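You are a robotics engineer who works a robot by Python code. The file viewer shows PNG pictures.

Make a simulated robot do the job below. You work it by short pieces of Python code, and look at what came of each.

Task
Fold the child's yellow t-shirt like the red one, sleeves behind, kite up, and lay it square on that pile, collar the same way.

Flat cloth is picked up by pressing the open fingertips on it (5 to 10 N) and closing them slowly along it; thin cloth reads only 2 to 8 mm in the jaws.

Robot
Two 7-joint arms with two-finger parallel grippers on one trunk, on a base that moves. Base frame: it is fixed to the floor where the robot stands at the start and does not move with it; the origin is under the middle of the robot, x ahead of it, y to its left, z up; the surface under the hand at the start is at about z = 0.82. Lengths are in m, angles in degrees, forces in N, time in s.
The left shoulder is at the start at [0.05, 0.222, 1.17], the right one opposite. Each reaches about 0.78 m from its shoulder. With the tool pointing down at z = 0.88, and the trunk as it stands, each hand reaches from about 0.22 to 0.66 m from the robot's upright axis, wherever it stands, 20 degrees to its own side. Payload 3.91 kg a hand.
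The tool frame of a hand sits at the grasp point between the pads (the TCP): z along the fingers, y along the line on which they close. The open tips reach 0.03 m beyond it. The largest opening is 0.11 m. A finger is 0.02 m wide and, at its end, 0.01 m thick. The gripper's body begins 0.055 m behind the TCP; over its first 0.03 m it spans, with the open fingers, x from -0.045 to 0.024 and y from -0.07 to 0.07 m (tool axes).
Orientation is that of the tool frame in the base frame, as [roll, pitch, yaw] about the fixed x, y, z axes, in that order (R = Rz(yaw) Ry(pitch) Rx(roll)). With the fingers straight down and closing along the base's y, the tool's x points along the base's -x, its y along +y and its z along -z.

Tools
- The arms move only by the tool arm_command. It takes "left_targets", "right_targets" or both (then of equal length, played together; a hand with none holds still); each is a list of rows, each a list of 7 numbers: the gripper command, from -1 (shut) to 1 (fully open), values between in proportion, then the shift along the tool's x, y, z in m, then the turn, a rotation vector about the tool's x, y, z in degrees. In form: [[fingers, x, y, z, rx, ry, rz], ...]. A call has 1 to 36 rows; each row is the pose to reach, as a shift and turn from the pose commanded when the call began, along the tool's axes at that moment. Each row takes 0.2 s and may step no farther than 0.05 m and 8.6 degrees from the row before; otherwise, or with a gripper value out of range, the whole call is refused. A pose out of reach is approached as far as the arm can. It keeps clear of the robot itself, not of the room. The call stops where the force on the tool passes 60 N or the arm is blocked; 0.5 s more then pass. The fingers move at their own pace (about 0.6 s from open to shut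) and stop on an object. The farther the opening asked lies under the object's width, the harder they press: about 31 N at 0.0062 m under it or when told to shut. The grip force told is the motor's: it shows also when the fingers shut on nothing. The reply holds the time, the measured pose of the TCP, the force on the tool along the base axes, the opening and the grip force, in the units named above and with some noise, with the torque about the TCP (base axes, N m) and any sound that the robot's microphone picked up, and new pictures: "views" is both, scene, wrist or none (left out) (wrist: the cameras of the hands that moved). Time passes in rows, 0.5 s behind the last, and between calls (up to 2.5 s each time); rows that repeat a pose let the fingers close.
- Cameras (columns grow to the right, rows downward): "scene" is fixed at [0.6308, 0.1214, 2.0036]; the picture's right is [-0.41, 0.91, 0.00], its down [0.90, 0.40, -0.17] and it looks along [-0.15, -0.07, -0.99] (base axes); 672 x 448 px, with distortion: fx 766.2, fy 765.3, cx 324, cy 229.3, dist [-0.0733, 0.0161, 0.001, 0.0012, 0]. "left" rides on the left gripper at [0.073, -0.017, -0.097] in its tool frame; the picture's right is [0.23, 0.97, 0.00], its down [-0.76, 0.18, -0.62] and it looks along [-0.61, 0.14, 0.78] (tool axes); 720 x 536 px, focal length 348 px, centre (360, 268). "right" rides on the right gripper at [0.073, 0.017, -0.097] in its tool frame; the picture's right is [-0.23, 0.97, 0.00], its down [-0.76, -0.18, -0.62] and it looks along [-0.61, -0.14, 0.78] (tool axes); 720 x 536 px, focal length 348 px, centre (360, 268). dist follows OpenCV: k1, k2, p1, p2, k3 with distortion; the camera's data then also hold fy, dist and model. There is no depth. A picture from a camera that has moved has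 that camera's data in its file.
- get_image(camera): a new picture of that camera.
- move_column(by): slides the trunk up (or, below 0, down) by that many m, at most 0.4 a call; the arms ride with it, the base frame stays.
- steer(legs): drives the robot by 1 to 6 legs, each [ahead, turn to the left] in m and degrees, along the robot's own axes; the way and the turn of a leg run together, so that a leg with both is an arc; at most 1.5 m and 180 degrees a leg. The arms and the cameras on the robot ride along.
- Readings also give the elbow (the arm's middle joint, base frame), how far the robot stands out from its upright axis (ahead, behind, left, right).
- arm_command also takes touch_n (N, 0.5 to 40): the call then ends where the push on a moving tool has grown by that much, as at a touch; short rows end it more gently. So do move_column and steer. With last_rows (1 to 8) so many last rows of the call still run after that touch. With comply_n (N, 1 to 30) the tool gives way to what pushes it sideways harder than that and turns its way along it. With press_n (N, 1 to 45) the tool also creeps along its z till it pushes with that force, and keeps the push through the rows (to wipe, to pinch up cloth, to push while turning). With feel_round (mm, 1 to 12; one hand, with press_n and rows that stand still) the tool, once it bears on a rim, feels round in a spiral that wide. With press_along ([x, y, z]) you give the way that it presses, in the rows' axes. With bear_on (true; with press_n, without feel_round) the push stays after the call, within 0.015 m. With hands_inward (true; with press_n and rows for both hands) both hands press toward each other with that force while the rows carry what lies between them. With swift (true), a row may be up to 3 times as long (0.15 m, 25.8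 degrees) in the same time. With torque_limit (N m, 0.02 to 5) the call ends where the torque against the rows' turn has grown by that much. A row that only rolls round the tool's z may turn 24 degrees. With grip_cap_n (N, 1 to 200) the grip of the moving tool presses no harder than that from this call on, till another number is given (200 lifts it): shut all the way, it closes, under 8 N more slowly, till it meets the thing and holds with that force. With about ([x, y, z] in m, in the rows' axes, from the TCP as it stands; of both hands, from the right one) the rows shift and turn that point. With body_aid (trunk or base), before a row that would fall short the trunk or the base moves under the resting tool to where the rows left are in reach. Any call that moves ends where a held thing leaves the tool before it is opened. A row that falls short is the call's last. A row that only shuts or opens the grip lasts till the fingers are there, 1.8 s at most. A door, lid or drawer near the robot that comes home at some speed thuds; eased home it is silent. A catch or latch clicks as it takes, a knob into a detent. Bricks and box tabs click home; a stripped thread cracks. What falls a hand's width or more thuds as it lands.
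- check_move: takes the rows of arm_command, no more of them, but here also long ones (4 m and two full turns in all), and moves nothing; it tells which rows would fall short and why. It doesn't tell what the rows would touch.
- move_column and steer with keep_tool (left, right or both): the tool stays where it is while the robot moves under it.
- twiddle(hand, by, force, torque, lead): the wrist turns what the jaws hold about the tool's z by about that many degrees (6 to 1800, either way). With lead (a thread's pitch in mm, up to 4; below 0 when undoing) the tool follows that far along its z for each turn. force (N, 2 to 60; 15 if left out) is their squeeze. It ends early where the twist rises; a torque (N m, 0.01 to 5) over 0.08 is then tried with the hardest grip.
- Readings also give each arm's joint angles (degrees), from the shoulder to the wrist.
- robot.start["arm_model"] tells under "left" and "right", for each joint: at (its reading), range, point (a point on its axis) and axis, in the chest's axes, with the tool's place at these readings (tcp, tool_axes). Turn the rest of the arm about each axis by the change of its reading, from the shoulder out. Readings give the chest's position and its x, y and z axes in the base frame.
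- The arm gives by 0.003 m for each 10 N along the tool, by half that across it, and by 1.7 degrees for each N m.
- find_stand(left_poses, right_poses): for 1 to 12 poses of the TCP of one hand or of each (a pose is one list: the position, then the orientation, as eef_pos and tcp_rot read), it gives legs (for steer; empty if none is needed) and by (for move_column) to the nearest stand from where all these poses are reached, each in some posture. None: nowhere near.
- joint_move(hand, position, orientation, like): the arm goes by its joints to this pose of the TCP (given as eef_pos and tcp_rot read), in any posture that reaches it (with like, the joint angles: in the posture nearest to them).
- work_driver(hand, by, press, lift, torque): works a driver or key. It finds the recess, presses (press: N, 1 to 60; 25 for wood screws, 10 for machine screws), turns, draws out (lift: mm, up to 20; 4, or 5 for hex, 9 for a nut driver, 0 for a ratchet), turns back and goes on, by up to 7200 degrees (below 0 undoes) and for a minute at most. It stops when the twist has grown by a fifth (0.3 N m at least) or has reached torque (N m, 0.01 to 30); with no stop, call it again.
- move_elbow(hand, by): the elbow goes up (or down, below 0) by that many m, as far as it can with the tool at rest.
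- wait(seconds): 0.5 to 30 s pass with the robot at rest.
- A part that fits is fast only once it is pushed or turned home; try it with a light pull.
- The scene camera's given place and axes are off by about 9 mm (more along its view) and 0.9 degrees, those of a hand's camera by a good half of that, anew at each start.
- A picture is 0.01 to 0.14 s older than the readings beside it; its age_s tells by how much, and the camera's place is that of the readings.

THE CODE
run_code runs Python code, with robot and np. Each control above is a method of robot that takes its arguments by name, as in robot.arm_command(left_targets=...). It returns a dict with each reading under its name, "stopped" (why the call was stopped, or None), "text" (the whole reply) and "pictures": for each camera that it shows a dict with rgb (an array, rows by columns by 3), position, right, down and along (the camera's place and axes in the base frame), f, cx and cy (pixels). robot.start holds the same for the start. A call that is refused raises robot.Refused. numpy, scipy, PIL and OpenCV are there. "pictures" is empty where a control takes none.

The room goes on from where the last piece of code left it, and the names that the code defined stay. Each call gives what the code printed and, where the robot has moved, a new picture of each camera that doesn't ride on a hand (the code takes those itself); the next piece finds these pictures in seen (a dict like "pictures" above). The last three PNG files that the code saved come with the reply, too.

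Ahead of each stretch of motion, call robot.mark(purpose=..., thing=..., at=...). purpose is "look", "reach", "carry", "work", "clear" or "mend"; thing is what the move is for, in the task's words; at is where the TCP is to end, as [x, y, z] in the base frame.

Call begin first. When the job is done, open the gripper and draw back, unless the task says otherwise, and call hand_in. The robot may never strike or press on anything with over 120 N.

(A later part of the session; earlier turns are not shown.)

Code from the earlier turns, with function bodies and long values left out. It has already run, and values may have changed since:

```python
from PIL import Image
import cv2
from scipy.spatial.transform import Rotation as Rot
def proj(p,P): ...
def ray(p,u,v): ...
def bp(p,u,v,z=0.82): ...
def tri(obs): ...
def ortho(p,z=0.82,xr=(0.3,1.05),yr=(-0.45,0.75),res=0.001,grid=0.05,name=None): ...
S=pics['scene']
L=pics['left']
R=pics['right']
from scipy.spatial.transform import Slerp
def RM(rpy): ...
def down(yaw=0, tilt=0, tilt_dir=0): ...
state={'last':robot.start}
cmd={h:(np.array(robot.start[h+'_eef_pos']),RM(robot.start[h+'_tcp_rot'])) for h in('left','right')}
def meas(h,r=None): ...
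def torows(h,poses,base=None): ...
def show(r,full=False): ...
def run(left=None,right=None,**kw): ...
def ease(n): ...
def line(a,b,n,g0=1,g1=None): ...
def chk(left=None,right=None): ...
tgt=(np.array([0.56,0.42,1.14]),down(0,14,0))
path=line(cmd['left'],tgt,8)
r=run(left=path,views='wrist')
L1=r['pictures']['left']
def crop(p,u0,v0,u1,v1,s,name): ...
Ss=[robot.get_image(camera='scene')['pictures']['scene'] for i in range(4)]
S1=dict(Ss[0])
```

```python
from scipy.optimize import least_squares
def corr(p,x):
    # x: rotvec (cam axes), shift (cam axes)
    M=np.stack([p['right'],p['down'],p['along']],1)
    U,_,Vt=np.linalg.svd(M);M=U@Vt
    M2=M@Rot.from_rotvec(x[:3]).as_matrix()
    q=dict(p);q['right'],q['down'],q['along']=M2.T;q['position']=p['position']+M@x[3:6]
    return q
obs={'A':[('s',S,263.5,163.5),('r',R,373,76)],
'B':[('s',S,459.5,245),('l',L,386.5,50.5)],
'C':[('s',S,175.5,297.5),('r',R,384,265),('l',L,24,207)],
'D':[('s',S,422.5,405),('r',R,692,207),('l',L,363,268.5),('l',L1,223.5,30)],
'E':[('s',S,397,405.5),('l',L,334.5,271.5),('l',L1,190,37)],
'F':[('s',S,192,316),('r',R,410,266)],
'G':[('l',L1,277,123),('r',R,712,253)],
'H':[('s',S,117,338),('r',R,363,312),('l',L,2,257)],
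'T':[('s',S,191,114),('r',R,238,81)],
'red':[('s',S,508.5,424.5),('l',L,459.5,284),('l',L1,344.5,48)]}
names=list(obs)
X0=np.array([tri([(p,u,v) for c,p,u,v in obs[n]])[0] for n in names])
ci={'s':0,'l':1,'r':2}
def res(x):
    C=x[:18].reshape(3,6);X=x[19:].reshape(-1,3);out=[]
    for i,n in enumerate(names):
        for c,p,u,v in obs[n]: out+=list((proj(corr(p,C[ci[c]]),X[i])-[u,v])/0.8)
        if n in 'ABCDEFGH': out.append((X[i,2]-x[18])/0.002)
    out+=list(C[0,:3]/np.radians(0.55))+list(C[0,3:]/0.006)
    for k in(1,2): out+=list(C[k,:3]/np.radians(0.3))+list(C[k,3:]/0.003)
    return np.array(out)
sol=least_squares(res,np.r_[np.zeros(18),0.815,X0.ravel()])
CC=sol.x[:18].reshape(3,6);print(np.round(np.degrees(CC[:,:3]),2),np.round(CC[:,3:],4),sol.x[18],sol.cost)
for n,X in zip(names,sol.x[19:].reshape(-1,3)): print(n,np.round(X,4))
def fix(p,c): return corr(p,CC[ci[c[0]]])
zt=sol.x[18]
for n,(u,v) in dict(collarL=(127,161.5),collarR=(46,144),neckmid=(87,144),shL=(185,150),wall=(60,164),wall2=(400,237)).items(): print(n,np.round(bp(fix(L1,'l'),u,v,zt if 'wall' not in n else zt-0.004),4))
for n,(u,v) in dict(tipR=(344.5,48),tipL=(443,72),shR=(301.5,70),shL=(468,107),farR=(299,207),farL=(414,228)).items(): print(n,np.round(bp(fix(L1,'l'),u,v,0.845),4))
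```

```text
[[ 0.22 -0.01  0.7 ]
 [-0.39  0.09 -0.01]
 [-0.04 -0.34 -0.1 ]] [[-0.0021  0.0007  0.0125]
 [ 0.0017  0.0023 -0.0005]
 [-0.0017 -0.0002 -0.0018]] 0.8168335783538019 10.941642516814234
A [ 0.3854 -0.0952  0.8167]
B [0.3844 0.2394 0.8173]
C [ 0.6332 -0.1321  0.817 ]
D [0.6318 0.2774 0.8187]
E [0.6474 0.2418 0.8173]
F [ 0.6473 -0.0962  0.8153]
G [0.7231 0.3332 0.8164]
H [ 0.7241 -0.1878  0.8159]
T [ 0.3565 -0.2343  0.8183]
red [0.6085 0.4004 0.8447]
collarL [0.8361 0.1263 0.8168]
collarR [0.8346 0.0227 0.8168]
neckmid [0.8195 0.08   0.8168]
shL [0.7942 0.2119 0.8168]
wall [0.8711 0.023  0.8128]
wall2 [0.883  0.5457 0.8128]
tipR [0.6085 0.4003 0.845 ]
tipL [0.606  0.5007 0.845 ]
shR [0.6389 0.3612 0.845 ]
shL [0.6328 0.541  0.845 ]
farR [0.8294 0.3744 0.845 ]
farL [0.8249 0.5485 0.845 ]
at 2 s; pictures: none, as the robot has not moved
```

```python
AM=robot.start['arm_model']
def rodr(a,t):
    K=np.array([[0,-a[2],a[1]],[a[2],0,-a[0]],[-a[1],a[0],0]]);return np.eye(3)+np.sin(t)*K+(1-np.cos(t))*K@K
AMn={h:dict(at=np.array(m['at']),lim=np.array(m['range']),pt=np.array(m['point']),ax=np.array(m['axis'])/np.linalg.norm(m['axis'],axis=1)[:,None],tcp=np.array(m['tcp']),R=np.array(m['tool_axes']).T) for h,m in AM.items()}
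def fk(h,q):
    m=AMn[h];Rm=np.eye(3);t=np.zeros(3);pts=[];axs=[]
    for i in range(7):
        pts.append(Rm@m['pt'][i]+t);axs.append(Rm@m['ax'][i])
        Ri=rodr(m['ax'][i],np.radians(q[i]-m['at'][i]));ti=m['pt'][i]-Ri@m['pt'][i]
        t=Rm@ti+t;Rm=Rm@Ri
    return Rm@m['tcp']+t,Rm@m['R'],np.array(pts),np.array(axs)
p,Rm,pts,_=fk('left',state['last']['left_joint angles']);print(p+state['last']['chest position'],Rot.from_matrix(Rm).as_euler('xyz',degrees=True))
ortho(fix(S1,'s'),z=0.82,xr=(-0.1,0.95),yr=(-0.6,0.7),name='o1.png')
crop(S1,90,0,560,180,3,'c3.png')
P=lambda p,Rr:list(map(float,p))+list(map(float,Rr.as_euler('xyz',degrees=True)))
print(robot.find_stand(left_poses=[P([0.80,0.15,0.845],down(0,10))],right_poses=[P([0.80,0.0,0.845],down(0,10))]))
print(robot.find_stand(left_poses=[P([0.41,-0.085,0.845],down(-90,0))],right_poses=[P([0.69,-0.15,0.845],down(58,0)),P([0.69,0.12,0.845],down(120,30,-60))]))
```

```text
[0.55950241 0.42072246 1.13973072] [-179.86329054   14.07790346  179.98422751]
{'stopped': None, 'text': 'legs: [[0.0, 18.4], [0.2372, 0.0], [0.0, -18.4]]\nby: -0.1', 'legs': [[0.0, 18.4], [0.2372, 0.0], [0.0, -18.4]], 'by': -0.1, 'pictures': {}}
{'stopped': None, 'text': 'legs: [[0.0, 18.4], [0.2372, 0.0], [0.0, -18.4]]\nby: -0.1', 'legs': [[0.0, 18.4], [0.2372, 0.0], [0.0, -18.4]], 'by': -0.1, 'pictures': {}}
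at 2 s; pictures: scene, o1.png, c3.png
```

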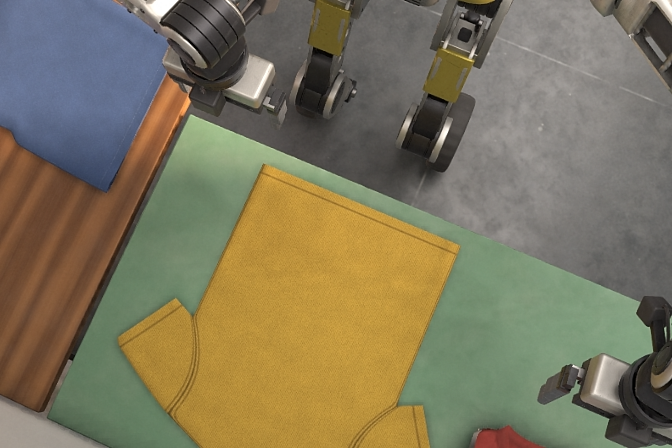

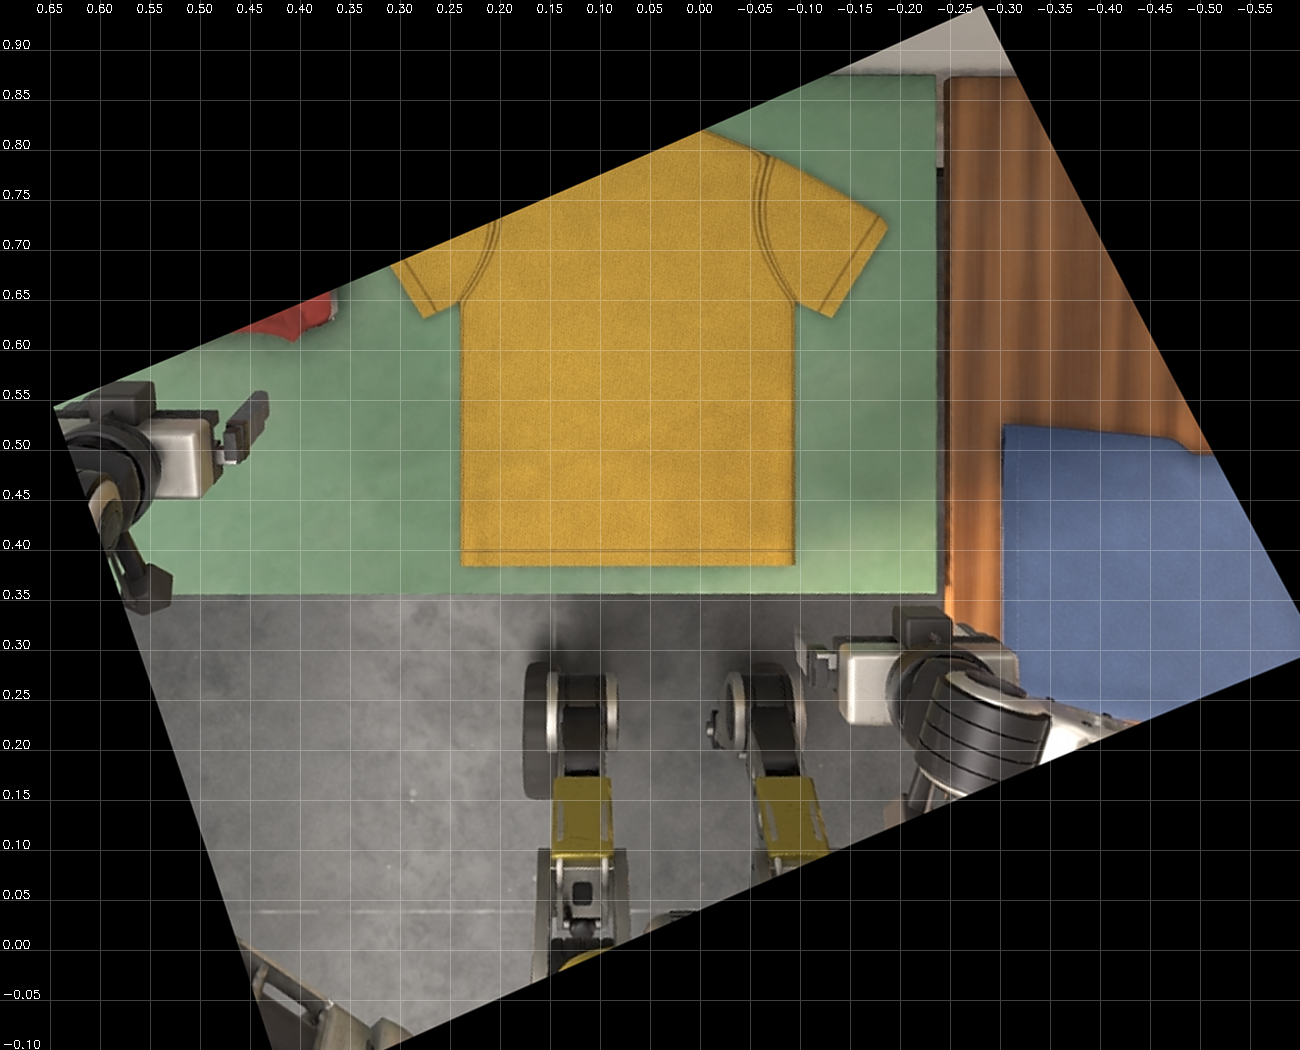

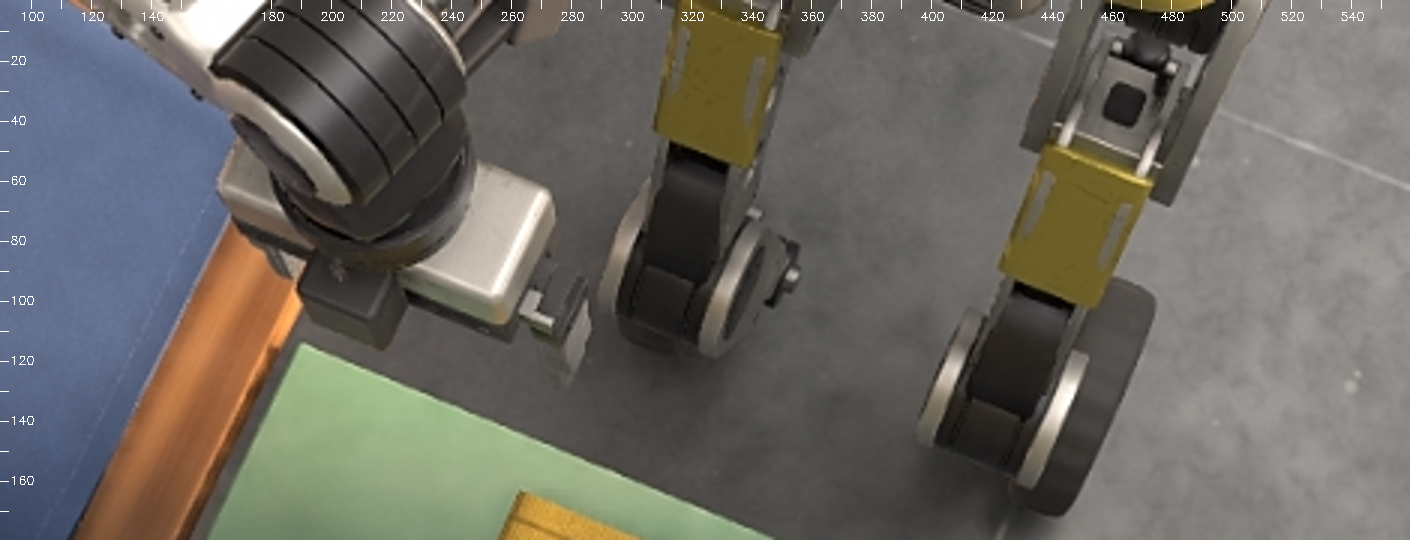

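```python
def chestT(b):
    return rodr(np.array([0,0,1.]),np.radians(b[2])),np.array([b[0],b[1],b[3]])
def ik(h,p,Rr,b,q0,it=60):
    Rb,tb=chestT(b);pl=Rb.T@(np.asarray(p)-tb);Rl=Rb.T@Rr.as_matrix()
    lim=AMn[h]['lim'];q=np.array(q0,float)
    for k in range(it):
        pp,Rm,pts,axs=fk(h,q)
        e=np.r_[pl-pp,0.2*Rot.from_matrix(Rl@Rm.T).as_rotvec()]
        J=np.r_[np.cross(axs,pp-pts).T,0.2*axs.T]
        # push from limits in null space
        g=np.maximum(0,lim[:,0]+20-q)-np.maximum(0,q-lim[:,1]+20)
        Jp=J.T@np.linalg.inv(J@J.T+1e-4*np.eye(6))
        dq=Jp@e+(np.eye(7)-Jp@J)@np.radians(g)*0.15*(k<it-10)
        n=np.abs(dq).max()
        if n>0.2:dq*=0.2/n
        q=np.clip(q+np.degrees(dq),lim[:,0]+2,lim[:,1]-2)
        if np.linalg.norm(e)<2e-4 and n<2e-3:break
    pp,Rm,pts,axs=fk(h,q)
    err=np.linalg.norm(np.r_[pl-pp,0.2*Rot.from_matrix(Rl@Rm.T).as_rotvec()])
    return q,err
def spheres(h,q,b):
    Rb,tb=chestT(b);pp,Rm,pts,_=fk(h,q);o=[]
    for t in np.linspace(0,1,6): o.append(np.r_[pts[1]+(pts[3]-pts[1])*t,0.055]);o.append(np.r_[pts[3]+(pts[5]-pts[3])*t,0.048])
    for c,r in(((0,0,-0.13),0.045),((-0.008,0.04,-0.085),0.04),((-0.008,-0.04,-0.085),0.04),((0.078,0,-0.105),0.025),((0,0,0),0.025)): o.append(np.r_[pp+Rm@np.array(c),r])
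    o=np.array(o);o[:,:3]=o[:,:3]@Rb.T+tb;return o
def clear(ql,qr,b):
    A=spheres('left',ql,b);B=spheres('right',qr,b)
    return (np.linalg.norm(A[:,None,:3]-B[None,:,:3],axis=2)-A[:,None,3]-B[None,:,3]).min()
ZT=0.816;YC=0.073
def tip2tcp(T,Rr): return np.asarray(T)-0.03*Rr.apply([0,0,1])
def flap_pose(s,x,yg,yf,psi,yaw0,a0,a1,u,hk=0.8,zend=0.012,allow=0.004):
    # s side; psi: heading of outward dir; u 0..1
    phi=np.pi*u; r=abs(yg-yf)
    y=yf+s*(r*np.cos(phi)+allow*u); z=ZT+hk*r*np.sin(phi)+zend*u
    od=np.array([np.cos(np.radians(psi)),np.sin(np.radians(psi)),0])
    ax=np.cross([0,0,1],od)       # + turn about ax leans the hand outward
    R0=down(yaw0)
    Rf=Rot.from_rotvec(np.array([s,0,0])*phi)
    lean=a0+(-a1-a0)*u            # outward lean in world
    Rr=Rf*Rot.from_rotvec(ax*(phi+np.radians(lean)))*R0
    return tip2tcp([x,y,z],Rr),Rr
def trial(b,s,far,a_far,a_near,yaw_far,yaw_near,verbose=False):
    near='left' if far=='right' else 'right'
    q={h:np.array(state['last'][h+'_joint angles'],float) for h in('left','right')}
    out=[]
    for u in np.linspace(0,1,7):
        pf=flap_pose(s,0.69,YC+s*0.225,YC+s*0.088,s*121.6,yaw_far,*a_far,u)
        pn=flap_pose(s,0.435,YC+s*0.158,YC+s*0.088,s*90,yaw_near,*a_near,u)
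        q[far],ef=ik(far,*pf,b,q[far],150 if u==0 else 60);q[near],en=ik(near,*pn,b,q[near],150 if u==0 else 60)
        c=clear(q['left'],q['right'],b)
        out.append((ef,en,c))
        if verbose: print(round(u,2),np.round([ef,en,c],3),np.round(q[far]),np.round(q[near]),np.round(pf[1].apply([0,0,1]),2),np.round(pf[1].apply([0,1,0]),2))
    out=np.array(out);return out[:,0].max(),out[:,1].max(),out[:,2].min()
for b in([0.2,0.073,0,1.17],[0.2,0.073,0,1.24]):
    print(b,'right far');trial(b,-1,'right',(35,35),(10,45),58.4,-90,True)
    print(b,'left far');trial(b,-1,'left',(25,45),(45,15),-121.6,90,True)
```

```text
[0.2, 0.073, 0, 1.17] right far
0.0 [0.155 0.018 0.093] [  54.   61.  -75.   95.  -90.   44. -170.] [ 62. -21. -97.  79.  66. -99.  14.] [ 0.3   0.49 -0.82] [-0.85  0.52  0.  ]
0.17 [0.022 0.    0.07 ] [ 116.   47. -145.  110. -108.   22. -170.] [ 64. -15. -92.  93.  65. -97.  17.] [ 0.42  0.29 -0.86] [-0.85  0.45 -0.26]
0.33 [0.    0.    0.052] [ 117.   39. -137.  117. -121.   42. -164.] [ 64.  -4. -89. 109.  63. -93.  20.] [ 0.5   0.13 -0.86] [-0.85  0.26 -0.45]
0.5 [0.    0.    0.044] [ 118.   20. -133.  114. -115.   52. -167.] [ 62.   9. -87. 122.  60. -86.  19.] [ 0.52 -0.   -0.85] [-0.85  0.   -0.52]
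0.67 [0.031 0.    0.044] [ 124.   -7. -140.  100.  -93.   47. -170.] [ 58.  24. -87. 132.  54. -76.  14.] [ 0.5  -0.13 -0.86] [-0.85 -0.26 -0.45]
0.83 [0.111 0.    0.059] [ 106.  -14. -130.   79.  -91.   68. -170.] [ 51.  37. -88. 135.  49. -60.   6.] [ 0.42 -0.29 -0.86] [-0.85 -0.45 -0.26]
1.0 [0.207 0.    0.097] [  86.  -21. -129.   48.  -94.   85. -170.] [ 45.  45. -90. 131.  48. -42.  -4.] [ 0.3  -0.49 -0.82] [-0.85 -0.52 -0.  ]
[0.2, 0.073, 0, 1.17] left far
0.0 [0.36  0.267 0.242] [ 69. -21. -99.   5.  59. -89. -59.] [  28.   81.  -74.  130.  -83.   31. -170.] [ 0.22  0.36 -0.91] [ 0.85 -0.52 -0.  ]
0.17 [0.454 0.165 0.294] [ 105.  -21.  -68.    4.   90.  -56. -159.] [  52.   80.  -90.  140. -103.   41. -170.] [ 0.36  0.14 -0.92] [ 0.85 -0.45  0.26]
0.33 [0.759 0.056 0.294] [ 168.  -21.  -72.    4.   86. -113. -170.] [ 116.   53. -145.  142. -116.   31. -170.] [ 0.46 -0.04 -0.89] [ 0.85 -0.26  0.45]
0.5 [0.462 0.024 0.198] [ 108.  -21.  -87.    4.   73.  -82. -160.] [ 109.   37. -132.  142. -112.   46. -160.] [ 0.52 -0.17 -0.84] [ 0.85 -0.    0.52]
0.67 [0.802 0.    0.246] [ 168.  -21.  -72.    4.   89. -113. -170.] [ 107.   19. -124.  138. -103.   54. -152.] [ 0.52 -0.3  -0.8 ] [0.85 0.26 0.45]
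0.83 [0.484 0.    0.093] [ 101.  -21.  -81.    4.   82.  -86. -156.] [ 104.    4. -122.  127.  -94.   61. -150.] [ 0.47 -0.43 -0.77] [0.85 0.45 0.26]
1.0 [0.908 0.    0.19 ] [ 161.  -21.  -90.    4.   75. -113. -170.] [ 100.   -6. -124.  116.  -88.   67. -152.] [ 0.37 -0.6  -0.71] [0.85 0.52 0.  ]
[0.2, 0.073, 0, 1.24] right far
0.0 [0.181 0.012 0.085] [  45.   54.  -73.   85.  -90.   39. -170.] [ 47. -21. -95.  70.  50. -98.   5.] [ 0.3   0.49 -0.82] [-0.85  0.52  0.  ]
0.17 [0.    0.    0.067] [  99.   48. -139.  104. -124.   21. -165.] [ 49. -13. -92.  87.  50. -96.   9.] [ 0.42  0.29 -0.86] [-0.85  0.45 -0.26]
0.33 [0.    0.    0.052] [ 101.   39. -133.  112. -135.   43. -159.] [ 49.  -2. -89. 103.  48. -93.  11.] [ 0.5   0.13 -0.86] [-0.85  0.26 -0.45]
0.5 [0.    0.    0.044] [ 105.   20. -132.  109. -128.   54. -162.] [ 47.  11. -87. 116.  46. -85.   9.] [ 0.52 -0.   -0.85] [-0.85  0.   -0.52]
0.67 [0.006 0.    0.044] [ 111.   -8. -142.   95. -105.   49. -170.] [ 43.  25. -86. 124.  43. -72.   4.] [ 0.5  -0.13 -0.86] [-0.85 -0.26 -0.45]
0.83 [0.102 0.    0.057] [  98.  -19. -139.   72.  -93.   62. -170.] [ 38.  37. -86. 125.  43. -55.  -4.] [ 0.42 -0.29 -0.86] [-0.85 -0.45 -0.26]
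1.0 [0.231 0.    0.1  ] [  74.  -21. -136.   37.  -99.   80. -170.] [ 34.  43. -88. 120.  46. -36. -15.] [ 0.3  -0.49 -0.82] [-0.85 -0.52 -0.  ]
[0.2, 0.073, 0, 1.24] left far
0.0 [0.301 0.294 0.206] [  63.  -21. -109.   16.   62.  -86.  -52.] [   0.   69.  -50.  118.  -88.   36. -170.] [ 0.22  0.36 -0.91] [ 0.85 -0.52 -0.  ]
0.17 [0.204 0.16  0.199] [ 67. -21. -94.  25.  49. -78. -45.] [  59.   73. -110.  129. -111.   29. -170.] [ 0.36  0.14 -0.92] [ 0.85 -0.45  0.26]
0.33 [0.    0.    0.048] [ 70. -15. -91.  63.  44. -78. -23.] [  96.   51. -145.  137. -135.   30. -169.] [ 0.46 -0.04 -0.89] [ 0.85 -0.26  0.45]
0.5 [0.    0.    0.047] [ 67.   6. -88.  90.  37. -76.  -6.] [  93.   36. -134.  138. -129.   47. -157.] [ 0.52 -0.17 -0.84] [ 0.85 -0.    0.52]
0.67 [0.    0.    0.053] [ 60.  23. -83. 102.  34. -67.   4.] [  91.   19. -128.  131. -118.   58. -151.] [ 0.52 -0.3  -0.8 ] [0.85 0.26 0.45]
0.83 [0.    0.    0.065] [ 52.  35. -79. 102.  38. -49.   6.] [  88.    5. -126.  120. -108.   65. -150.] [ 0.47 -0.43 -0.77] [0.85 0.45 0.26]
1.0 [0.    0.    0.081] [ 48.  38. -81.  90.  63. -28.  -8.] [  84.   -5. -127.  109. -101.   71. -153.] [ 0.37 -0.6  -0.71] [0.85 0.52 0.  ]
at 2 s; pictures: none, as the robot has not moved
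```

```python
import time
QS={'left':[[70,30,-90,100,60,-85,0],[100,30,-95,90,95,-80,60],[100,30,-95,90,95,-80,-60]],
    'right':[[70,30,-90,100,-120,85,0],[100,30,-95,90,-85,80,-60],[100,30,-95,90,-85,80,60]]}
def bestik(h,pose,b):
    best=None
    for q0 in QS[h][:1]:
        q,e=ik(h,*pose,b,q0,70)
        if best is None or e<best[1]:best=(q,e)
        if e<0.002:break
    return best
def maxlean(h,s,role,yaw,b,u):
    args=(0.69,YC+s*0.225,YC+s*0.088,s*121.6) if role=='far' else (0.435,YC+s*0.158,YC+s*0.088,s*90)
    for a in (50,40,30,20,10,0,-15):
        pose=flap_pose(s,*args,yaw,a,a,u)
        q,e=bestik(h,pose,b)
        if e<0.002 and q[3]>22: return a
    return -99
t0=time.time()
for b in([0.2,0.073,0,1.22],[0.2,0.0,0,1.22],[0.2,0.073,20,1.22],[0.2,0.073,-20,1.22],[0.15,0.073,20,1.22],[0.15,0.073,-20,1.22],[0.2,0.0,20,1.22]):
    o=[]
    for s in(-1,1):
        yf=-121.6 if s<0 else -58.4
        for far,near in(('right','left'),('left','right')):
            o.append((s,far[0],[maxlean(far,s,'far',yf,b,u) for u in(0,1)],[maxlean(near,s,'near',-90,b,u) for u in(0,1)]))
    print(b,o,round(time.time()-t0))
```

```text
[0.2, 0.073, 0, 1.22] [(-1, 'r', [50, 30], [0, 50]), (-1, 'l', [-99, 50], [50, 40]), (1, 'r', [-99, 50], [50, 40]), (1, 'l', [50, 30], [0, 50])] 1
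[0.2, 0.0, 0, 1.22] [(-1, 'r', [50, -15], [20, 50]), (-1, 'l', [-99, 50], [50, 30]), (1, 'r', [-99, 50], [50, 50]), (1, 'l', [50, 50], [-15, 50])] 2
[0.2, 0.073, 20, 1.22] [(-1, 'r', [50, 50], [-15, 50]), (-1, 'l', [-99, 50], [50, 50]), (1, 'r', [-15, 50], [50, 20]), (1, 'l', [50, -99], [30, 50])] 4
[0.2, 0.073, -20, 1.22] [(-1, 'r', [50, -99], [30, 50]), (-1, 'l', [-15, 50], [50, 20]), (1, 'r', [-99, 50], [50, 50]), (1, 'l', [50, 50], [-15, 50])] 5
[0.15, 0.073, 20, 1.22] [(-1, 'r', [50, 50], [-99, 50]), (-1, 'l', [-99, 50], [50, 50]), (1, 'r', [-99, 50], [50, 20]), (1, 'l', [50, -99], [30, 50])] 6
[0.15, 0.073, -20, 1.22] [(-1, 'r', [50, -99], [30, 50]), (-1, 'l', [-99, 50], [50, 20]), (1, 'r', [-99, 50], [40, 50]), (1, 'l', [50, 50], [-99, 50])] 8
[0.2, 0.0, 20, 1.22] [(-1, 'r', [50, 40], [0, 50]), (-1, 'l', [-99, 50], [50, 50]), (1, 'r', [-99, 50], [50, 40]), (1, 'l', [50, -99], [10, 50])] 9
at 2 s; pictures: none, as the robot has not moved
```

```python
def trial(b,s,a_far,a_near,verbose=True):
    far,near=('right','left') if s<0 else ('left','right')
    q={h:np.array(QS[h][0],float) for h in('left','right')}
    for u in np.linspace(0,1,7):
        pf=flap_pose(s,0.69,YC+s*0.225,YC+s*0.088,s*121.6,-121.6 if s<0 else -58.4,*a_far,u)
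        pn=flap_pose(s,0.435,YC+s*0.158,YC+s*0.088,s*90,-90,*a_near,u)
        q[far],ef=ik(far,*pf,b,q[far],100);q[near],en=ik(near,*pn,b,q[near],100)
        c=clear(q['left'],q['right'],b)
        print(round(u,2),np.round([ef,en,c],3),np.round(q[far]),np.round(q[near]))
for b in([0.2,0.073,0,1.17],[0.2,0.073,0,1.22]):
    print(b);trial(b,-1,(30,25),(0,42));trial(b,1,(30,25),(0,45))
```

```text
[0.2, 0.073, 0, 1.17]
0.0 [0.    0.    0.095] [ 58.  59. -78.  95. -93.  49. -29.] [ 61. -15. -95.  90.  62. -93.  15.]
0.17 [0.    0.    0.075] [  66.   60.  -80.  110. -116.   56.  -12.] [ 62.  -9. -91. 101.  61. -91.  18.]
0.33 [0.    0.    0.059] [  72.   51.  -82.  117. -128.   71.   -7.] [ 62.  -0. -88. 113.  60. -89.  19.]
0.5 [0.    0.    0.051] [  78.   35.  -86.  114. -131.   83.  -10.] [ 61.  12. -87. 124.  57. -83.  18.]
0.67 [0.    0.    0.052] [  81.   18.  -91.  102. -128.   89.  -20.] [ 57.  25. -87. 132.  54. -74.  14.]
0.83 [0.    0.    0.063] [  80.    2.  -95.   82. -123.   91.  -33.] [ 51.  36. -88. 135.  50. -62.   6.]
1.0 [0.   0.   0.08] [  75.  -14. -100.   53. -117.   93.  -50.] [ 46.  43. -90. 132.  47. -47.  -2.]
0.0 [0.    0.    0.103] [ 58.  59. -78.  95.  87. -49. -29.] [  61.  -15.  -95.   90. -118.   93.   16.]
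0.17 [0.    0.    0.082] [ 66.  60. -80. 110.  64. -56. -12.] [  62.   -9.  -91.  101. -119.   91.   18.]
0.33 [0.    0.    0.064] [ 72.  51. -82. 117.  52. -71.  -7.] [  62.    1.  -88.  113. -121.   88.   19.]
0.5 [0.    0.    0.053] [ 78.  35. -86. 114.  49. -83. -10.] [  60.   13.  -87.  125. -123.   82.   18.]
0.67 [0.    0.    0.051] [ 81.  18. -91. 102.  52. -88. -20.] [  56.   26.  -86.  133. -127.   72.   13.]
0.83 [0.    0.    0.059] [ 80.   2. -95.  82.  57. -91. -33.] [  50.   38.  -88.  135. -131.   58.    5.]
1.0 [0.    0.    0.074] [  76.  -14. -100.   53.   63.  -93.  -50.] [  45.   45.  -90.  131. -132.   43.   -4.]
[0.2, 0.073, 0, 1.22]
0.0 [0.    0.    0.095] [ 54.  55. -80.  88. -93.  43. -33.] [ 56. -15. -99.  84.  57. -88.  13.]
0.17 [0.    0.    0.075] [  61.   58.  -83.  106. -121.   50.  -11.] [ 57.  -8. -96.  96.  56. -86.  15.]
0.33 [0.    0.    0.059] [  67.   50.  -85.  114. -135.   65.   -5.] [ 58.   1. -94. 109.  54. -83.  17.]
0.5 [0.    0.    0.051] [  72.   35.  -89.  112. -138.   78.   -9.] [ 57.  13. -93. 120.  51. -77.  16.]
0.67 [0.    0.    0.052] [  75.   18.  -93.   99. -135.   85.  -19.] [ 54.  26. -93. 127.  47. -67.  12.]
0.83 [0.    0.    0.063] [  74.    1.  -97.   78. -128.   87.  -33.] [ 50.  37. -95. 128.  44. -54.   5.]
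1.0 [0.   0.   0.08] [  69.  -17. -101.   45. -122.   87.  -53.] [ 45.  42. -97. 124.  43. -39.  -2.]
0.0 [0.    0.    0.103] [ 54.  55. -80.  88.  87. -43. -33.] [  56.  -15.  -99.   84. -123.   88.   13.]
0.17 [0.    0.    0.082] [ 61.  58. -83. 106.  59. -50. -11.] [  57.   -8.  -96.   97. -124.   86.   15.]
0.33 [0.    0.    0.064] [ 67.  50. -85. 114.  45. -65.  -5.] [  58.    2.  -94.  109. -126.   82.   17.]
0.5 [0.    0.    0.053] [ 72.  35. -89. 112.  42. -78.  -9.] [  56.   14.  -93.  121. -130.   75.   16.]
0.67 [0.    0.    0.051] [ 75.  18. -93.  99.  45. -85. -19.] [  53.   27.  -93.  127. -134.   65.   11.]
0.83 [0.    0.    0.059] [ 74.   1. -97.  78.  52. -87. -33.] [  49.   38.  -95.  128. -136.   50.    3.]
1.0 [0.    0.    0.074] [  69.  -17. -101.   45.   58.  -87.  -53.] [  45.   43.  -97.  123. -136.   34.   -4.]
at 2 s; pictures: none, as the robot has not moved
```

```python
robot.mark(purpose='reach',thing='yellow t-shirt',at=[0.59,-0.035,1.127])
r=robot.steer(legs=[[0,24],[0.15,0],[0.062,-24]]);state['last']=r;show(r);print(r['stands out'])
for h in cmd: cmd[h]=meas(h)
def snap(c):
    return fix(robot.get_image(camera=c)['pictures'][c],c)
L2=snap('left');R2=snap('right')
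Image.fromarray(np.hstack([L2['rgb'][::-1,::-1],R2['rgb'][::-1,::-1]])).save('w.png')
ortho(R2,z=ZT,xr=(0.45,0.95),yr=(-0.35,0.4),res=0.0006,name='o1.png');
```

```text
t 6.3 stopped None
  left [0.7572, 0.4941, 1.14] [-179.9, 14.1, -180.0] F [-0.2, 1.2, 1.1] gap 0.11 0.0 elb [0.437, 0.517, 1.234] [108.9, 51.5, -90.9, 59.9, 91.2, -94.0, 8.4]
  right [0.5871, -0.0341, 1.1271] [179.8, -0.1, 179.7] F [-1.7, -0.9, -2.6] gap 0.11 0.1 elb [0.484, -0.3, 1.269] [112.6, 34.4, -88.9, 105.2, -68.1, 98.1, -107.1]
  base [0.1961, 0.0737, -0.0] chest [0.1975, 0.0737, 1.1697]
[0.59, 0.29, 0.5, 0.43]
at 6 s; pictures: scene, w.png, o1.png
```

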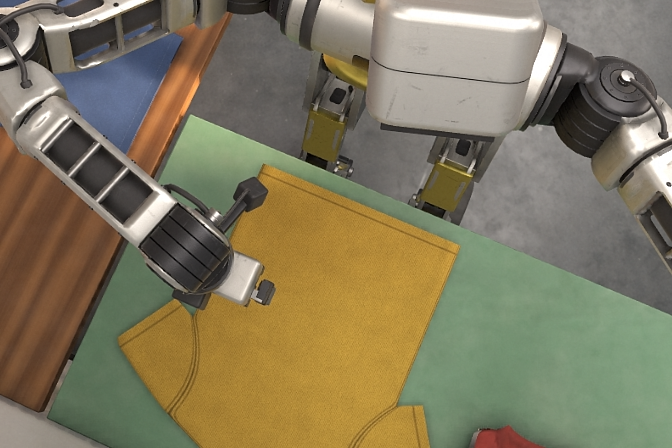

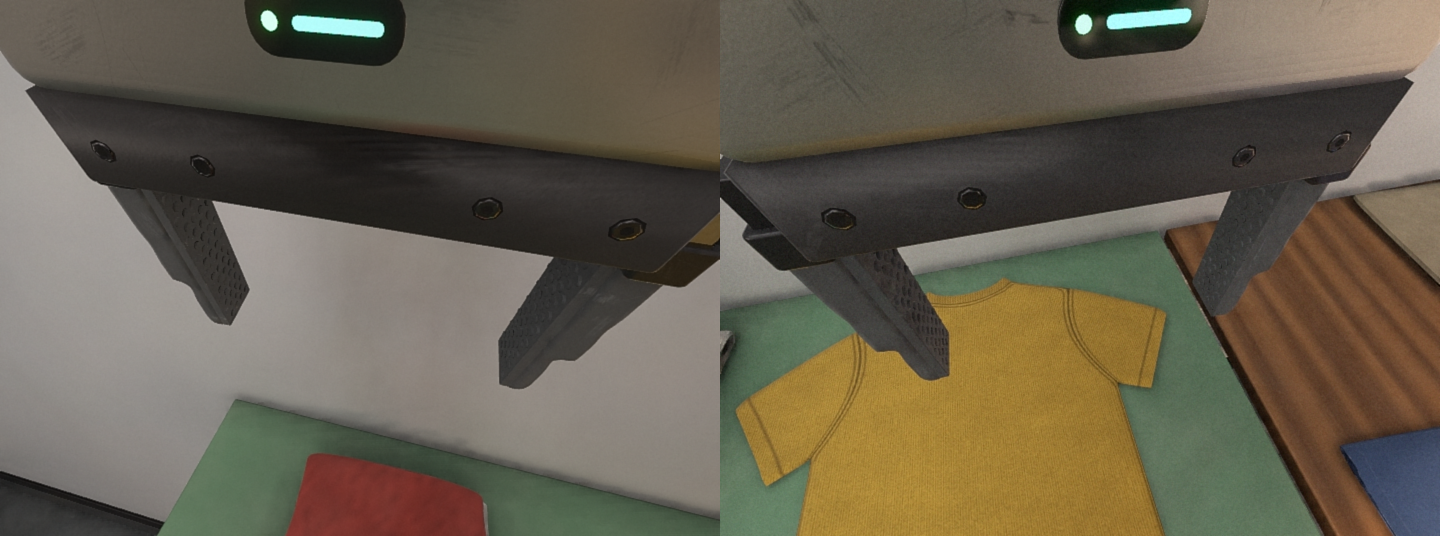

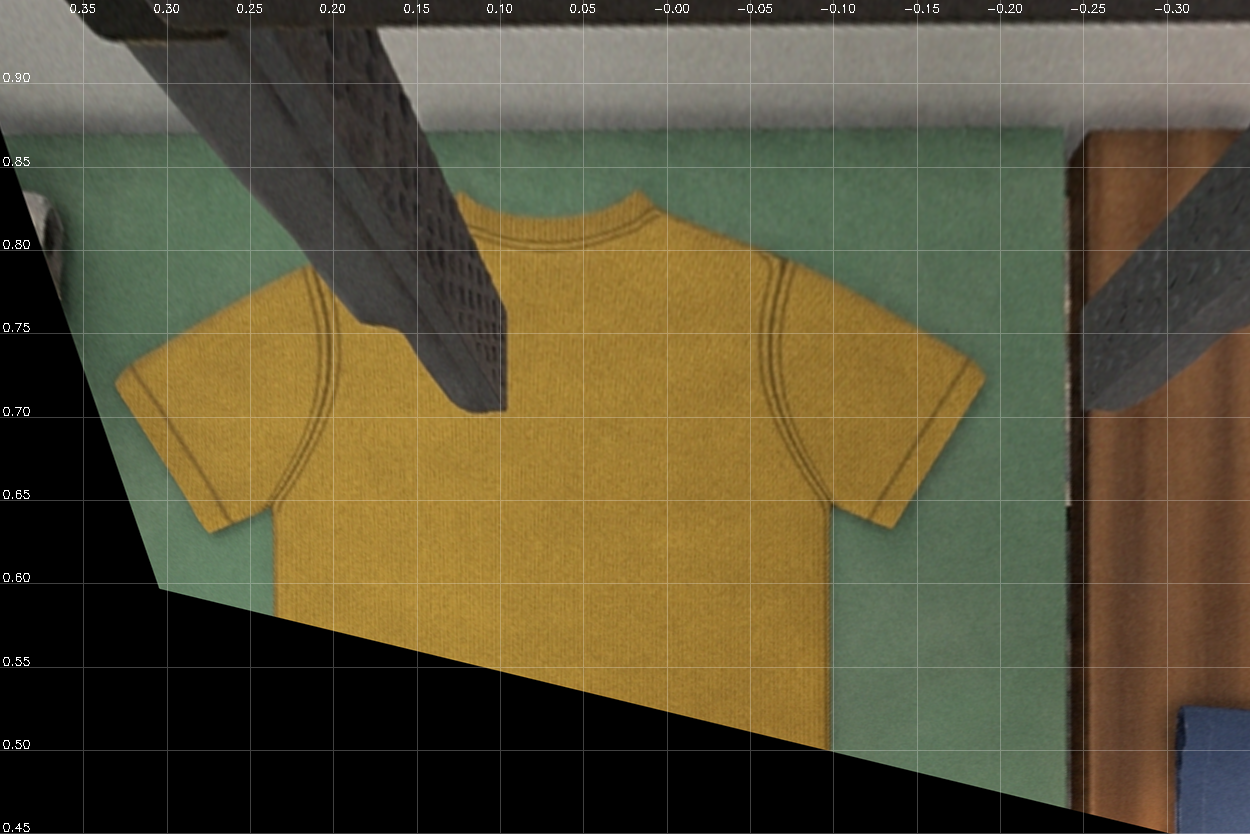

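```python
G=lambda w:2*w/0.11-1
def base():
    r=state['last'];return [r['chest position'][0],r['chest position'][1],r['robot x, y, heading'][2],r['chest position'][2]]
def simulate(left=None,right=None,every=2):
    b=base();q={h:np.array(state['last'][h+'_joint angles'],float) for h in('left','right')}
    n=len(left or right);o=[]
    for i in range(n):
        e={}
        for h,ps in(('left',left),('right',right)):
            e[h]=0
            if ps:q[h],e[h]=ik(h,ps[i][0],ps[i][1],b,q[h],60)
        A=np.r_[spheres('left',q['left'],b),spheres('right',q['right'],b)]
        o.append((e['left'],e['right'],clear(q['left'],q['right'],b),0.875-(A[:,0]+A[:,3]).max()))
    o=np.array(o);print('ik err',o[:,:2].max(0).round(3),'min clear',o[:,2].min().round(3),'at',o[:,2].argmin(),'wall',o[:,3].min().round(3),np.round(q['left']),np.round(q['right']))
def steps(h,ps):
    P_=[cmd[h]]+[(p,R_) for p,R_,g in ps]
    return round(max(np.linalg.norm(P_[i+1][0]-P_[i][0]) for i in range(len(ps))),4),round(max(np.degrees((P_[i][1].inv()*P_[i+1][1]).magnitude()) for i in range(len(ps))),2)
def bez(a,ctrl,b,n,g0=1,g1=None):
    g1=g0 if g1 is None else g1
    sl=Slerp([0,1],Rot.concatenate([a[1],b[1]]));pts=np.array([a[0]]+list(ctrl)+[b[0]],float)
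    from math import comb
    m=len(pts)-1;tt=np.linspace(0,1,200)
    C=sum(comb(m,i)*((1-tt)**(m-i)*tt**i)[:,None]*pts[i] for i in range(m+1))
    d=np.r_[0,np.cumsum(np.linalg.norm(np.diff(C,axis=0),axis=1))];d/=max(d[-1],1e-9)
    return [(np.array([np.interp(s,d,C[:,k]) for k in range(3)]),sl(min(s,1)),g0+(g1-g0)*min(s,1)) for s in ease(n)]
YC=0.072
print('chest front',bp(fix(S1,'s'),445,133,1.15))
Rs=flap_pose(-1,0.697,-0.152,YC-0.088,-121.2,-121.2,30,25,0)[1]
Rh=down(-90)
preR=(tip2tcp([0.697,-0.152,ZT+0.03],Rs),Rs); preL=(tip2tcp([0.417,-0.087,ZT+0.025],Rh),Rh)
pl=bez(cmd['left'],[[0.46,0.25,1.05],[0.417,-0.08,0.98]],preL,22,1,G(0.045))
pr=bez(cmd['right'],[[0.66,-0.19,1.05]],preR,22,1,G(0.045))
print(steps('left',pl),steps('right',pr));simulate(pl,pr);chk(pl,pr)
```

```text
chest front [0.33973334 0.14186878 1.15      ]
(np.float64(0.043), np.float64(5.15)) (np.float64(0.0186), np.float64(6.98))
ik err [0. 0.] min clear 0.095 at 20 wall 0.103 [  72.  -18. -100.   93.   73.  -87.   23.] [  83.   59. -106.   95.  -80.   41.  -31.]
every row is in reach
at 6 s; pictures: scene
```

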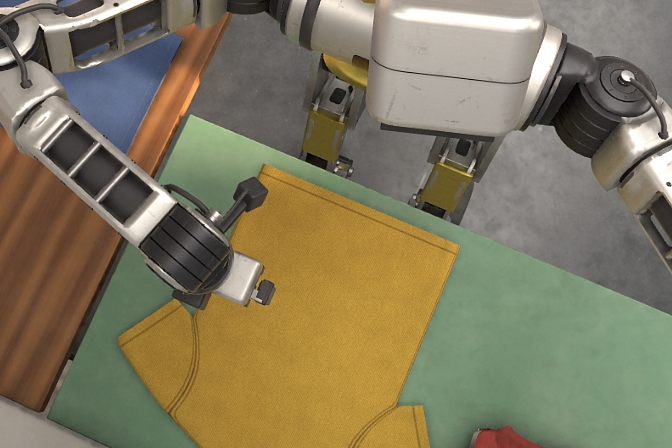

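```python
us=np.linspace(0,1,9)
fl=[flap_pose(-1,0.44,-0.087,YC-0.088,-90,-90,0,42,u)+(-1,) for u in us]
fr=[flap_pose(-1,0.697,-0.152,YC-0.088,-121.2,-121.2,30,28,u)+(-1,) for u in us]
c=chk(pl+fl,pr+fr)
if 'every row is in reach' in c['text']:
    robot.mark(purpose='reach',thing="yellow t-shirt's right sleeve and hem corner",at=list(preR[0]))
    r=run(pl,pr)
def views(z=None,extra=None):
    global Lc,Rc
    Lc=snap('left');Rc=snap('right')
    Image.fromarray(np.hstack([Lc['rgb'],Rc['rgb']])).save('w.png')
def tips(h,w=None):
    p,Rr=meas(h);w=state['last'][h+'_finger_gap'] if w is None else w
    return [np.array([p+Rr.apply([sx*0.01,sy*(w/2+d),0.03]) for sx,d in((-1,0),(1,0),(1,0.01),(-1,0.01))]) for sy in(-1,1)]
def drawpoly(p,polys,img=None,col=(255,0,0)):
    im=(p['rgb'] if img is None else img).copy()
    for Q in polys:
        uv=proj(p,Q)
        if np.isfinite(uv).all(): cv2.polylines(im,[np.round(uv*16).astype(np.int32)],True,col,1,cv2.LINE_AA,4)
    return im
views()
ims=[]
for h,p in(('left',Lc),('right',Rc)):
    T=tips(h);T2=[np.c_[t[:,:2],t[:,2]-t[:,2].min()+ZT] for t in T]
    ims.append(drawpoly(p,T2,drawpoly(p,T),(0,0,255)))
Image.fromarray(np.hstack(ims)).save('w.png')
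```

```text
every row is in reach
t 11.4 stopped None
  left [0.4168, -0.087, 0.8708] [-179.8, -0.2, 89.8] F [-1.4, 0.6, 0.9] gap 0.044 0.0 elb [0.517, 0.172, 1.137] [84.6, -20.8, -107.2, 92.7, 84.3, -75.2, 24.9]
  right [0.6891, -0.165, 0.8719] [180.0, -30.0, 58.8] F [-1.8, -0.2, -0.2] gap 0.0439 0.1 elb [0.415, -0.394, 1.141] [82.4, 59.1, -104.9, 95.0, -80.4, 41.9, -30.5]
  base [0.1963, 0.0737, -0.0] chest [0.1976, 0.0738, 1.1685]
  > left joints allow a turn about the tool's z of: [190.0, -150.0]
  > right joints allow a turn about the tool's z of: [220.0, -140.0]
at 11 s; pictures: scene, w.png
```

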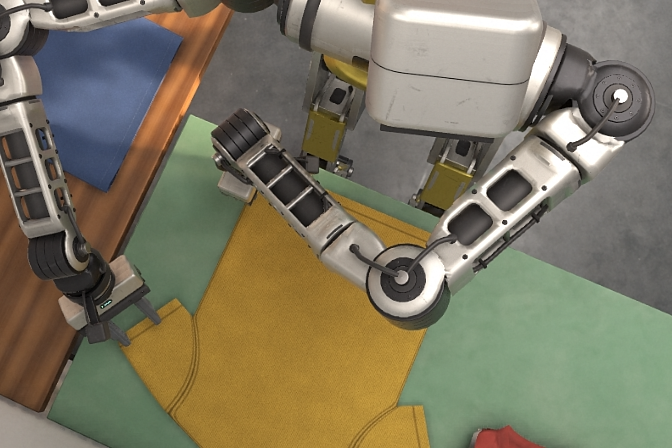

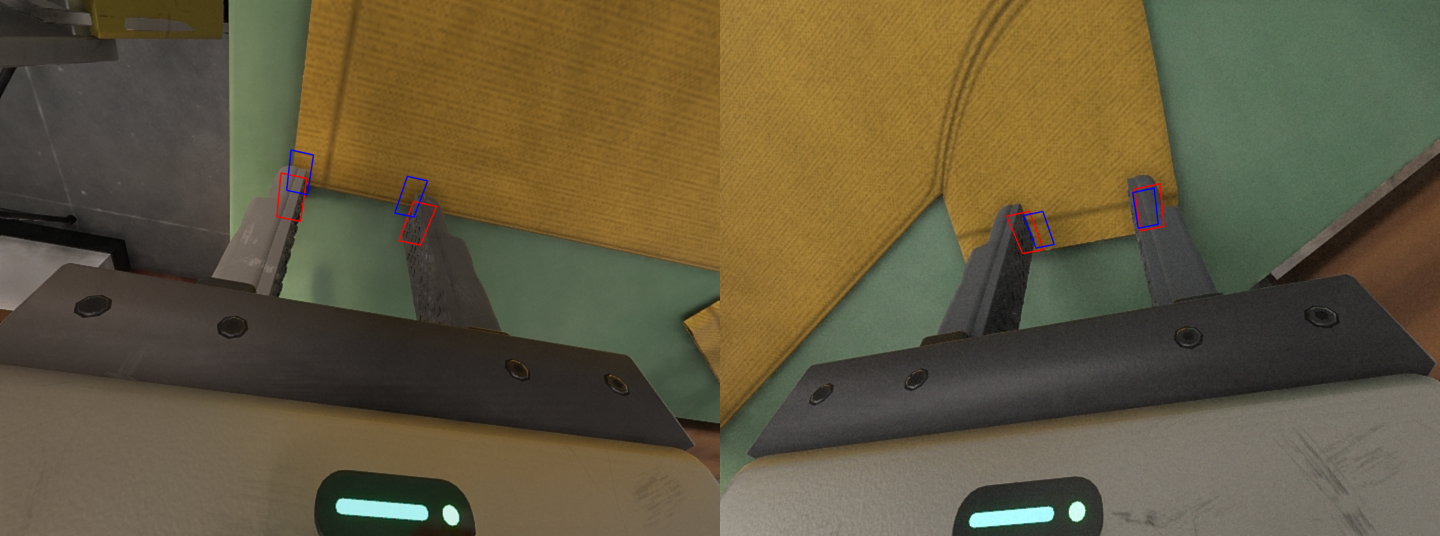

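```python
gl=G(0.045)
tl=(tip2tcp([0.419,-0.087,ZT-0.006],Rh),Rh); tr=(tip2tcp([0.696,-0.153,ZT-0.001],Rs),Rs)
robot.mark(purpose='reach',thing="yellow t-shirt's right sleeve and hem corner",at=list(tr[0]))
r=run(line(cmd['left'],tl,9,gl),line(cmd['right'],tr,9,gl),touch_n=5)
for h in('left','right'): print(h,np.round(np.array(tips(h))[:,:,2].min(),4))
views()
```

```text
t 13.3 stopped stopped in row 7 (left hand): the force on the tool changed by as much as was asked; the commanded pose now lies on the row's line, as far along as the tool got
  left [0.418, -0.087, 0.8528] [-179.8, -0.2, 89.9] F [1.0, 0.5, 2.8] gap 0.044 0.0 elb [0.514, 0.175, 1.115] [79.5, -20.3, -107.8, 91.0, 79.9, -76.4, 23.9]
  right [0.6885, -0.1655, 0.8536] [179.9, -30.0, 58.9] F [-3.0, 1.5, -0.2] gap 0.0439 0.2 elb [0.418, -0.391, 1.134] [79.9, 58.1, -105.2, 93.2, -80.6, 39.5, -31.8]
  base [0.1963, 0.0737, -0.0] chest [0.1974, 0.0738, 1.1701]
  > left joints allow a turn about the tool's z of: [190.0, -170.0]
  > right joints allow a turn about the tool's z of: [220.0, -140.0]
  > stopped in row 7 (left hand): the force on the tool changed by as much as was asked; the commanded pose now lies on the row's line, as far along as the tool got
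left 0.8227
right 0.8226
at 13 s; pictures: scene, w.png
```

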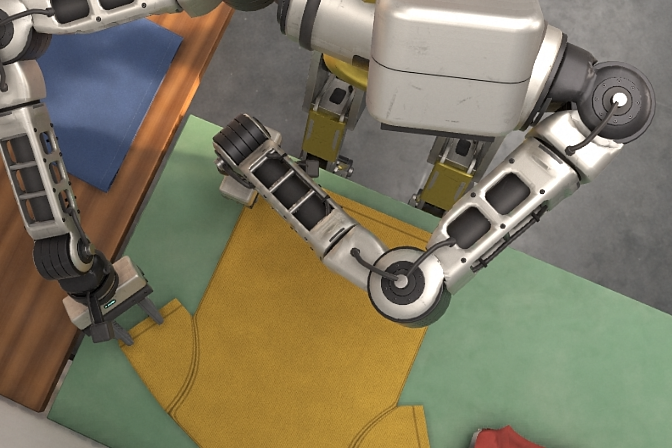

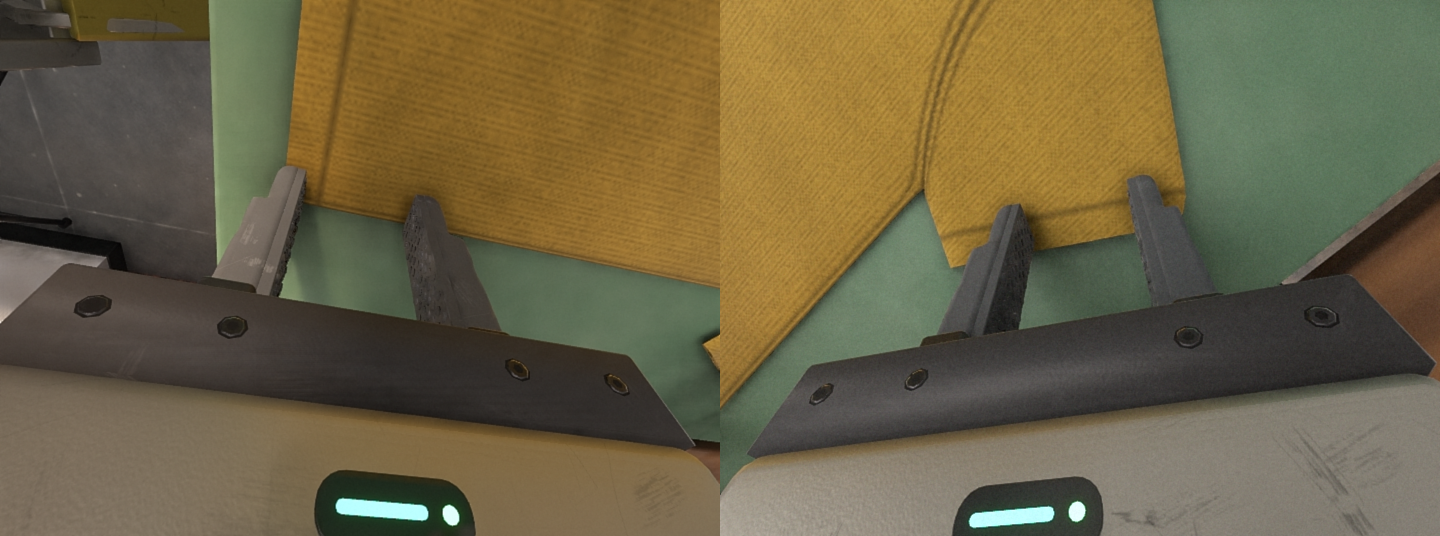

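```python
def pinch_rows(h,w0,shift,nstill=5,n=10):
    p,Rr=cmd[h];shift=np.array(shift,float);o=[(p,Rr,G(w0))]*nstill
    for i in range(1,n+1):
        o.append((p+shift*min(1,(i+0.5)/(n-0.5)),Rr,G(w0*(1-i/n))))
    return o+[(p+shift,Rr,-1)]*2
robot.mark(purpose='work',thing="pinch the yellow t-shirt's right sleeve and hem corner",at=list(cmd['right'][0]))
r=run(pinch_rows('left',0.045,[0.018,0,0]),pinch_rows('right',0.045,[0,0,0]),press_n=7)
for h in('left','right'): print(h,np.round(np.array(tips(h))[:,:,2].min(),4))
views()
```

```text
t 21.7 stopped None
  left [0.435, -0.0872, 0.8525] [-179.9, 0.2, 89.9] F [-2.1, 0.9, 9.9] gap 0.0041 9.4 elb [0.517, 0.181, 1.114] [79.5, -19.0, -107.3, 89.1, 80.0, -76.0, 20.7]
  right [0.6915, -0.1622, 0.853] [179.5, -30.3, 58.9] F [-2.7, 1.9, 5.9] gap 0.0037 31.2 elb [0.421, -0.389, 1.133] [79.5, 57.3, -104.9, 92.6, -81.0, 39.1, -31.4]
  base [0.1962, 0.0737, -0.0] chest [0.1966, 0.0742, 1.1703]
  > left joints allow a turn about the tool's z of: [190.0, -180.0]
  > right joints allow a turn about the tool's z of: [220.0, -140.0]
left 0.8224
right 0.822
at 22 s; pictures: scene, w.png
```

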